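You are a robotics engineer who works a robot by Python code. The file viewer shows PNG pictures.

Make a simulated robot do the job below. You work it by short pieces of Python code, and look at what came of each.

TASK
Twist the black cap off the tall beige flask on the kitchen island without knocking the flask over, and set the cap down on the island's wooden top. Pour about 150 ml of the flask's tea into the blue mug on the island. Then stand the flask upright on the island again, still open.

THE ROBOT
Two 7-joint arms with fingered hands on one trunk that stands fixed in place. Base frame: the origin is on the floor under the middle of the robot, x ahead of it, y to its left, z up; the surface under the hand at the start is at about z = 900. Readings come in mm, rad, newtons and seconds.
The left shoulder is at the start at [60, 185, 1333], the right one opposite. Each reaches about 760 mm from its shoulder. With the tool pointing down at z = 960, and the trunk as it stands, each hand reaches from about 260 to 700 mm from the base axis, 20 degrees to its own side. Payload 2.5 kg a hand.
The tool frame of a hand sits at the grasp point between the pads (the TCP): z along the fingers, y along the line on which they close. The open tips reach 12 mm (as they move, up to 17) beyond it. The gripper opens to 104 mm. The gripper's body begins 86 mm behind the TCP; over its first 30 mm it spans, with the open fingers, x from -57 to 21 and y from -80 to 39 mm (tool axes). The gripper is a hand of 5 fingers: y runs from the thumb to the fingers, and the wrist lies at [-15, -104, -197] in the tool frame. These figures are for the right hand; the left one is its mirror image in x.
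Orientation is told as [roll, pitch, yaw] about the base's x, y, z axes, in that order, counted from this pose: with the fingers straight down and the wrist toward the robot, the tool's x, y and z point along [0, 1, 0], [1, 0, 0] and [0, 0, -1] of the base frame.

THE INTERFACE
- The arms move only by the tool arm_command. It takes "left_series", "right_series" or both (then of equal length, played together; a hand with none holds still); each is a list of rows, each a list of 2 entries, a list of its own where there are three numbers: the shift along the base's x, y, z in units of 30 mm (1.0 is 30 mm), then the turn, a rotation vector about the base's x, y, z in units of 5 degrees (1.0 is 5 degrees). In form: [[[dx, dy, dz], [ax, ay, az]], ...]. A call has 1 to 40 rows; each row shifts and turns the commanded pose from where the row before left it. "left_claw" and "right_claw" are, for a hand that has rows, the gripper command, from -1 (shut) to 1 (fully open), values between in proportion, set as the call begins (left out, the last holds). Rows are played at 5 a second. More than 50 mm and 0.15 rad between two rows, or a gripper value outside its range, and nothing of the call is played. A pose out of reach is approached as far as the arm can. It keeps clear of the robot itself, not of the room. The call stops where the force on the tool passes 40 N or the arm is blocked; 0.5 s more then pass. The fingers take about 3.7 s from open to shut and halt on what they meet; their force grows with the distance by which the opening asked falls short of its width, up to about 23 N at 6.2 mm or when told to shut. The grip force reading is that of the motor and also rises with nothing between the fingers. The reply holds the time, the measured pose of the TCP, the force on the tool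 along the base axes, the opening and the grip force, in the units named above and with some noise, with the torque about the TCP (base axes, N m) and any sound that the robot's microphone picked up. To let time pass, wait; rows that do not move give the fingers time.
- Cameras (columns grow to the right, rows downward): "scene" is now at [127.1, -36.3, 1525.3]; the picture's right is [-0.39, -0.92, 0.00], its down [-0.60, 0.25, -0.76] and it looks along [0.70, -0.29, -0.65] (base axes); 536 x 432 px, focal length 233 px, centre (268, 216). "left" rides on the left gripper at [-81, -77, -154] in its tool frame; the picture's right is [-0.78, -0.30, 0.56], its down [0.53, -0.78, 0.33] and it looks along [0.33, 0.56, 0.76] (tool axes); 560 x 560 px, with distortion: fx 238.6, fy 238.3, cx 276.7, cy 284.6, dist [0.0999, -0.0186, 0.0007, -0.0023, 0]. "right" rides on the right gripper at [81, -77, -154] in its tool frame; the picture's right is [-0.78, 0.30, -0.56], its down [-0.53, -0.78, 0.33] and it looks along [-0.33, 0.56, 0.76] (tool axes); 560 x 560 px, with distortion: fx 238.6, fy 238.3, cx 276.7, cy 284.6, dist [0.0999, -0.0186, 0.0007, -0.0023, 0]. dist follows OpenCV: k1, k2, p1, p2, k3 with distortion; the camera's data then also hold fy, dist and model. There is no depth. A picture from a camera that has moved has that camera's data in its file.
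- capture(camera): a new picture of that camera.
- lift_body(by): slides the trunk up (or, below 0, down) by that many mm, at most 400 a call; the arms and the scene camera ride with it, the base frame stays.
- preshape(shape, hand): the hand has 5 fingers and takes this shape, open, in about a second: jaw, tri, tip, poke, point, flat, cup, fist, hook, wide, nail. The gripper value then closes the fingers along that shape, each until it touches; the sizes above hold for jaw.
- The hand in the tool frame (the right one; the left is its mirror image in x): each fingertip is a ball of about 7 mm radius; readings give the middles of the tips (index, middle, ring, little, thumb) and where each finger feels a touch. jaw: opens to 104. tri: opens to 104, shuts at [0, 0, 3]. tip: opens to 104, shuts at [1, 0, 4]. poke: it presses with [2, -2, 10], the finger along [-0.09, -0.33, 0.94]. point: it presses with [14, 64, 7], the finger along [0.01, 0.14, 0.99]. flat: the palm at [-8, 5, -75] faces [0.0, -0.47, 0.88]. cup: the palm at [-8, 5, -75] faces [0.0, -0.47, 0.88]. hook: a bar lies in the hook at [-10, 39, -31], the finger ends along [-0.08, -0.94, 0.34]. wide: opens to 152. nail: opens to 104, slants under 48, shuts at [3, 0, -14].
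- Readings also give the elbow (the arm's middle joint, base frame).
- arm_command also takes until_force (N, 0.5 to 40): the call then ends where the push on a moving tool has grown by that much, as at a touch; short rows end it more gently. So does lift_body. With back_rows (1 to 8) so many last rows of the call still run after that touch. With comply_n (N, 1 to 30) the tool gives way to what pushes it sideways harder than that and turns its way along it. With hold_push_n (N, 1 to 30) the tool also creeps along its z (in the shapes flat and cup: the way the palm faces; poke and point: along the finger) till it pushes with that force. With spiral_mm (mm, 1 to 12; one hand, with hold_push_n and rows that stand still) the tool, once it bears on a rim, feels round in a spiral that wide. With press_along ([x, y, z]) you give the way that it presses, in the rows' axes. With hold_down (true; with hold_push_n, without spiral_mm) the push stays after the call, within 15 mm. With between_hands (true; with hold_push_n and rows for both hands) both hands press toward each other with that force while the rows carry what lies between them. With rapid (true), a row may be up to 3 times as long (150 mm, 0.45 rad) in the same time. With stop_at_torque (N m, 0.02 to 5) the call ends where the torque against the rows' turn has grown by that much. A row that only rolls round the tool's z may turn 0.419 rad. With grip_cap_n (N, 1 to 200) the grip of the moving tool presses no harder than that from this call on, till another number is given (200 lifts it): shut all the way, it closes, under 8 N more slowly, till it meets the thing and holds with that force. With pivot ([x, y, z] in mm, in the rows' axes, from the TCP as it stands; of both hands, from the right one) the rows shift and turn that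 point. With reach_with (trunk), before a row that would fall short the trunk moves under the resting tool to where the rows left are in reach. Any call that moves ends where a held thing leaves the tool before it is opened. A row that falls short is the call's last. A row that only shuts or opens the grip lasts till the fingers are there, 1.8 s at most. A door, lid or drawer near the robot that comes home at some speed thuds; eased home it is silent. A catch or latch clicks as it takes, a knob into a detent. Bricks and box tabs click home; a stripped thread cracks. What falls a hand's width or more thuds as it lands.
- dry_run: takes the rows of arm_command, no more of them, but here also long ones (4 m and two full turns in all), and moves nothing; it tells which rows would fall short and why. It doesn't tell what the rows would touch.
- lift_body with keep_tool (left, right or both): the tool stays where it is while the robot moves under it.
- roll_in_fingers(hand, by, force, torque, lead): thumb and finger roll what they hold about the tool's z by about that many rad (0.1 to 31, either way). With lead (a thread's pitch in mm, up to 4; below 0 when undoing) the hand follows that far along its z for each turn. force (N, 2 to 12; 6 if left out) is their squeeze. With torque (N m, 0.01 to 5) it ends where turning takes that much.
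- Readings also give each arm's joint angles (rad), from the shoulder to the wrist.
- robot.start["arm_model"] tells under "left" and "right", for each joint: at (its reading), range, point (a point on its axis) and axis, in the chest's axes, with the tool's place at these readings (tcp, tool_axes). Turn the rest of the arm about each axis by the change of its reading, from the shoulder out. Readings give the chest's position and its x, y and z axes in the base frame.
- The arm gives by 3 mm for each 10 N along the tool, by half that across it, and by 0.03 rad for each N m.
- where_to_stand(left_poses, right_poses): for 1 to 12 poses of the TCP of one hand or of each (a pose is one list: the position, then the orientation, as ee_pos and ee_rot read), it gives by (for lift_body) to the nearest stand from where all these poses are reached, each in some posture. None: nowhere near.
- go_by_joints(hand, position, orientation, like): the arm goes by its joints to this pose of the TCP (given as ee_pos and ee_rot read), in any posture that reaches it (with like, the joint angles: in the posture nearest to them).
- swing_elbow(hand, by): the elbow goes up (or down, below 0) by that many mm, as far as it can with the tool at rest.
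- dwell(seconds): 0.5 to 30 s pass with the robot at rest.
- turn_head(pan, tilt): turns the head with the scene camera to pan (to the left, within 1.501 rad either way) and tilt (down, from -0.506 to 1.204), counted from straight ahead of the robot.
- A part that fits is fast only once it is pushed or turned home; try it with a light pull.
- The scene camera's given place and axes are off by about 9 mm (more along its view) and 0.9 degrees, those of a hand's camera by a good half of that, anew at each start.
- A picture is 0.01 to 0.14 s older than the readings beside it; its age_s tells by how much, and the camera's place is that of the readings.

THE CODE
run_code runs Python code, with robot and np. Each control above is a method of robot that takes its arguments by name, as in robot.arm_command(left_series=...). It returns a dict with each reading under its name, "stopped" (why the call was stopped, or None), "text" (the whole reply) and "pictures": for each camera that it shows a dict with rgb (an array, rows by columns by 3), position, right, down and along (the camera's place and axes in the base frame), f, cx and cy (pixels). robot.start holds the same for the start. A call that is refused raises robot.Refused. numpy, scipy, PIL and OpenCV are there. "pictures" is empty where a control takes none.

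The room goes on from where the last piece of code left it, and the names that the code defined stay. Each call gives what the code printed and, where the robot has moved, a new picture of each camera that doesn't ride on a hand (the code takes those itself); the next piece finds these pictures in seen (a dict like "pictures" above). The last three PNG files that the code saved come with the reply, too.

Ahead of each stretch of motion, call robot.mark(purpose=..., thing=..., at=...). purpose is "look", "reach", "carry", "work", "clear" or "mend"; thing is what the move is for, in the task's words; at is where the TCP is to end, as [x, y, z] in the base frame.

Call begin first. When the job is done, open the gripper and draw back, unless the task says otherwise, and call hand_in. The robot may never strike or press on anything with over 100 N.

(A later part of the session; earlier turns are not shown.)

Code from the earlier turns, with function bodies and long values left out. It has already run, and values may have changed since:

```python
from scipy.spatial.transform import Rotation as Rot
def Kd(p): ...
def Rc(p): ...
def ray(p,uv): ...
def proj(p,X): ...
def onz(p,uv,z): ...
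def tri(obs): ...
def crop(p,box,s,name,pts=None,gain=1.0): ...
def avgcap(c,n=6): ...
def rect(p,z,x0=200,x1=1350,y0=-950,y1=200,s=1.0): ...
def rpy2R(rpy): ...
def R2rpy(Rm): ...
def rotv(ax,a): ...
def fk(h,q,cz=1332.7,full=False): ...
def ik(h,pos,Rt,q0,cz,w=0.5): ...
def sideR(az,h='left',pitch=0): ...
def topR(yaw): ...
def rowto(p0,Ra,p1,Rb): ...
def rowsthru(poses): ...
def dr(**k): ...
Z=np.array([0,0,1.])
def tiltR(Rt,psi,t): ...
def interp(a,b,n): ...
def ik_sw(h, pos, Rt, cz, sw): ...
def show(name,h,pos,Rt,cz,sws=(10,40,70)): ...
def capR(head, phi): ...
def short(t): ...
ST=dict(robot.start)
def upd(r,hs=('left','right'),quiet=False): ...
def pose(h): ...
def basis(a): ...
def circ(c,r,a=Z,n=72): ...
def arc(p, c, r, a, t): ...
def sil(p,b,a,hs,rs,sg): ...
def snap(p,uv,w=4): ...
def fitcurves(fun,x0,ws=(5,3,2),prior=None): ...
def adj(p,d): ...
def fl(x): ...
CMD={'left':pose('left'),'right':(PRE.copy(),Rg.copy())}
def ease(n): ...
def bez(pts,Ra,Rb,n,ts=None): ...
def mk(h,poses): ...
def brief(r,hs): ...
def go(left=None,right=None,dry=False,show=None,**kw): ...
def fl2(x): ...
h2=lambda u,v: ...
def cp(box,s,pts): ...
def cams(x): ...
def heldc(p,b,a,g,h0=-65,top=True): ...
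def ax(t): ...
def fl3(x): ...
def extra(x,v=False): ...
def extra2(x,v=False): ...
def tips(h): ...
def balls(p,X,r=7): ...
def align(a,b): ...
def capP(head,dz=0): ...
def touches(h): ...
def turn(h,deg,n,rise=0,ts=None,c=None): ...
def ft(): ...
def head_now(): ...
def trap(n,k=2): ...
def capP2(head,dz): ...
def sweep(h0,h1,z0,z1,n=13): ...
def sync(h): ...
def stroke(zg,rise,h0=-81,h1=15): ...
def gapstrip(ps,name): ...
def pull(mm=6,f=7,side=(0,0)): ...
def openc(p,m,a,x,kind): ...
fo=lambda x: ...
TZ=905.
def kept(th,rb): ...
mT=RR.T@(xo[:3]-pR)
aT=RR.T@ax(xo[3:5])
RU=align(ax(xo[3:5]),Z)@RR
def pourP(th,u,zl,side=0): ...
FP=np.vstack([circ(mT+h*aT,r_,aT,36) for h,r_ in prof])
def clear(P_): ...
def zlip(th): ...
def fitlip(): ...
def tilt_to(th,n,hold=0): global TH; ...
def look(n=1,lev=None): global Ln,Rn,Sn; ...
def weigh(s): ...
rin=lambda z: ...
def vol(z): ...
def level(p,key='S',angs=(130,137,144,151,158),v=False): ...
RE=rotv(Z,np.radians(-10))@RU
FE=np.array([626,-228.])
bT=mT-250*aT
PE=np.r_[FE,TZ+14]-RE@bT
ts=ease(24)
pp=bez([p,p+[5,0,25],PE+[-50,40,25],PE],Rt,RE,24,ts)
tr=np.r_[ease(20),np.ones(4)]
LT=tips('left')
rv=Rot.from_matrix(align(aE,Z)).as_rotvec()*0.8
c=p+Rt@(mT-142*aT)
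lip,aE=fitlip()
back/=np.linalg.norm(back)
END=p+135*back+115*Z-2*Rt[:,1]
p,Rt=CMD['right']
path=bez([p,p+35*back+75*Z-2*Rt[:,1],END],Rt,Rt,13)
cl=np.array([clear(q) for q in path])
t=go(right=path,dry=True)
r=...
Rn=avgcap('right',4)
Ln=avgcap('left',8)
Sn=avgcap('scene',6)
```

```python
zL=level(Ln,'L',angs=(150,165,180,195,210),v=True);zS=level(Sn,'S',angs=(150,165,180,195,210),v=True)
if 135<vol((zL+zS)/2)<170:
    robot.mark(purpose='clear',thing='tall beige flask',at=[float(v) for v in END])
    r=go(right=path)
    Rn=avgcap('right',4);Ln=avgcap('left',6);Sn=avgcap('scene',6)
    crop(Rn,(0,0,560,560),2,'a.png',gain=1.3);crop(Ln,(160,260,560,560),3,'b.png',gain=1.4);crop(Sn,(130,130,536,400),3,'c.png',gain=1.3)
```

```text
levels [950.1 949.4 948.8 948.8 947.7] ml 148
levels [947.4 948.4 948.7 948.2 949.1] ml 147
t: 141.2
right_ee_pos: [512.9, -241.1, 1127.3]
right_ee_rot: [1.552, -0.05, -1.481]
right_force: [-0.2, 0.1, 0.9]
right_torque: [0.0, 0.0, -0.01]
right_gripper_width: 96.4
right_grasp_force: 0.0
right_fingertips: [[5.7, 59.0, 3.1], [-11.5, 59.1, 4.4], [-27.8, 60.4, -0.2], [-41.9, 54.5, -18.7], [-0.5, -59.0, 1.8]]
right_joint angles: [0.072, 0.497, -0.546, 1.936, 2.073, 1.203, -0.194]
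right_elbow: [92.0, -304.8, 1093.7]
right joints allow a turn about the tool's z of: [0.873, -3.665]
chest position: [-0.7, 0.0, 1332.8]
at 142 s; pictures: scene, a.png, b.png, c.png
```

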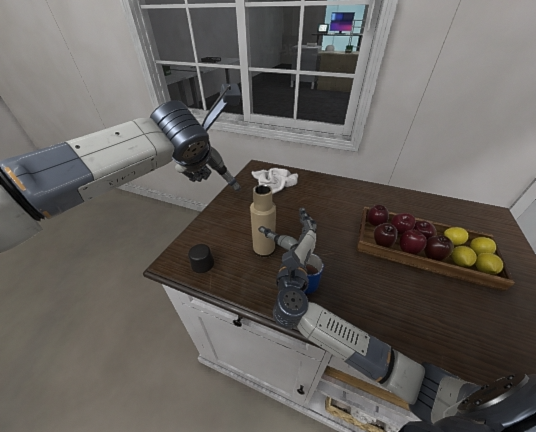

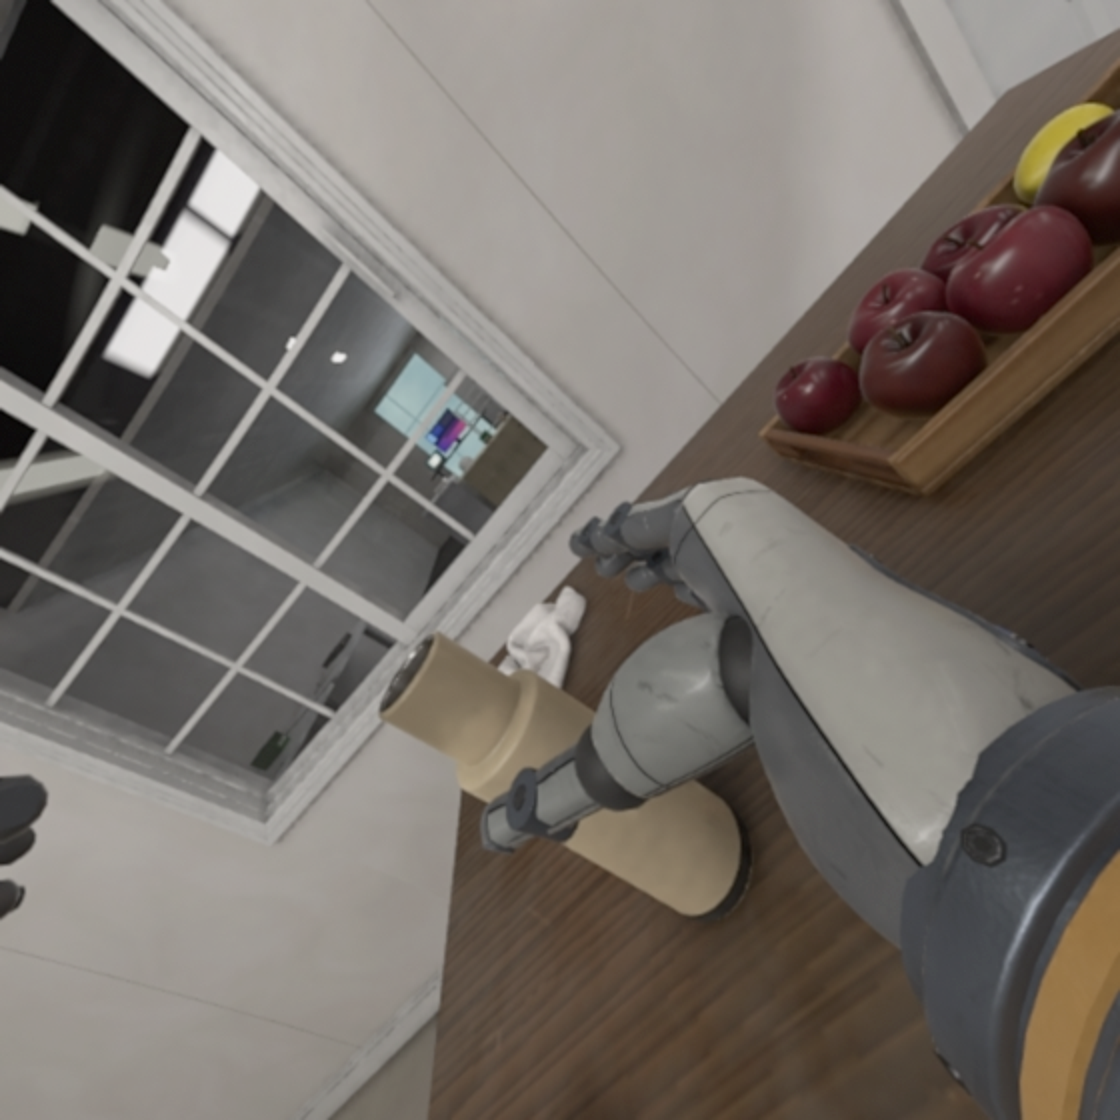

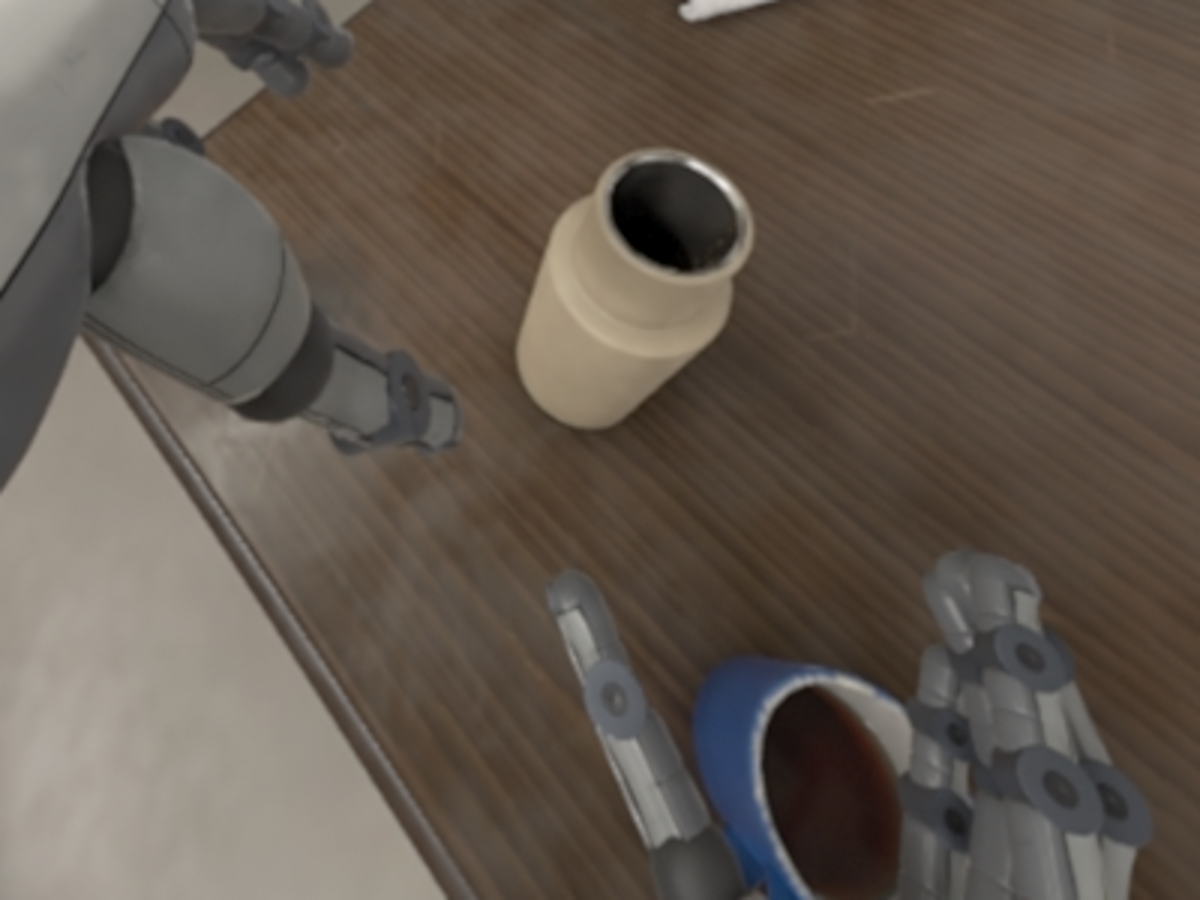

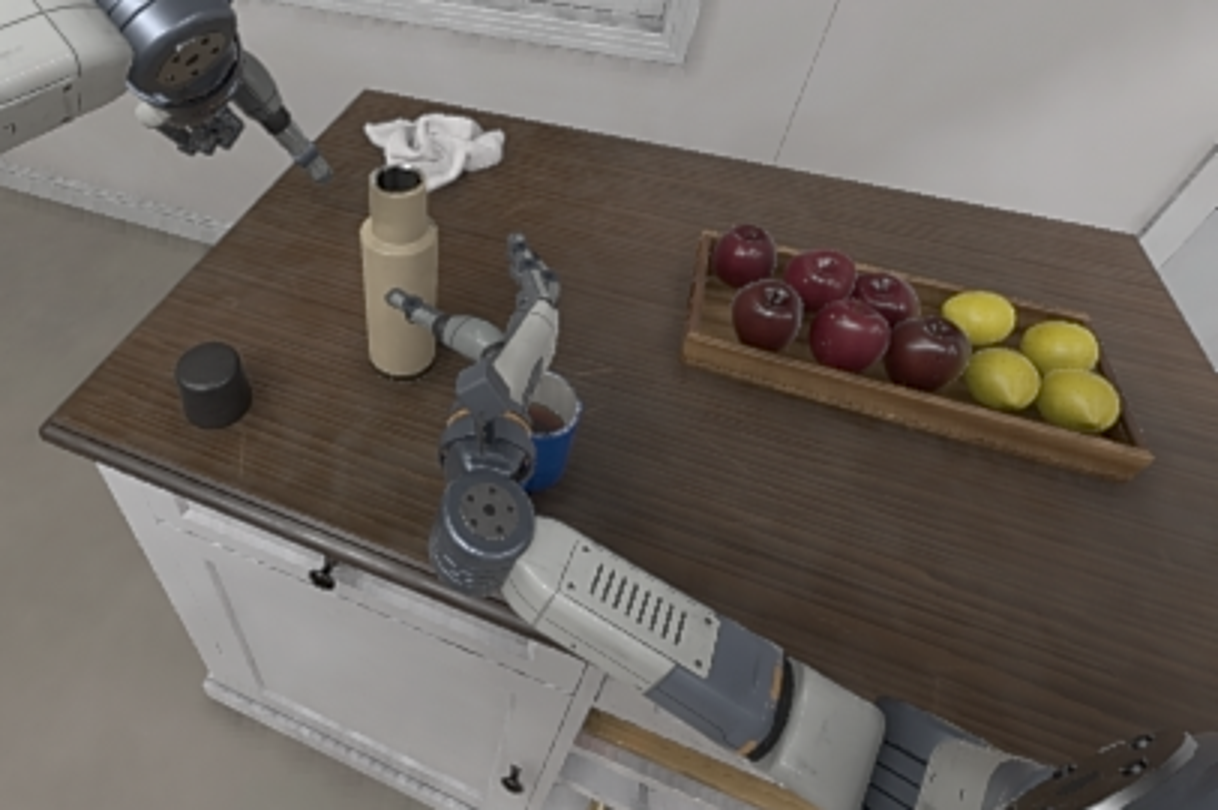

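Request:
hand_in()

```text
Handed in.
```

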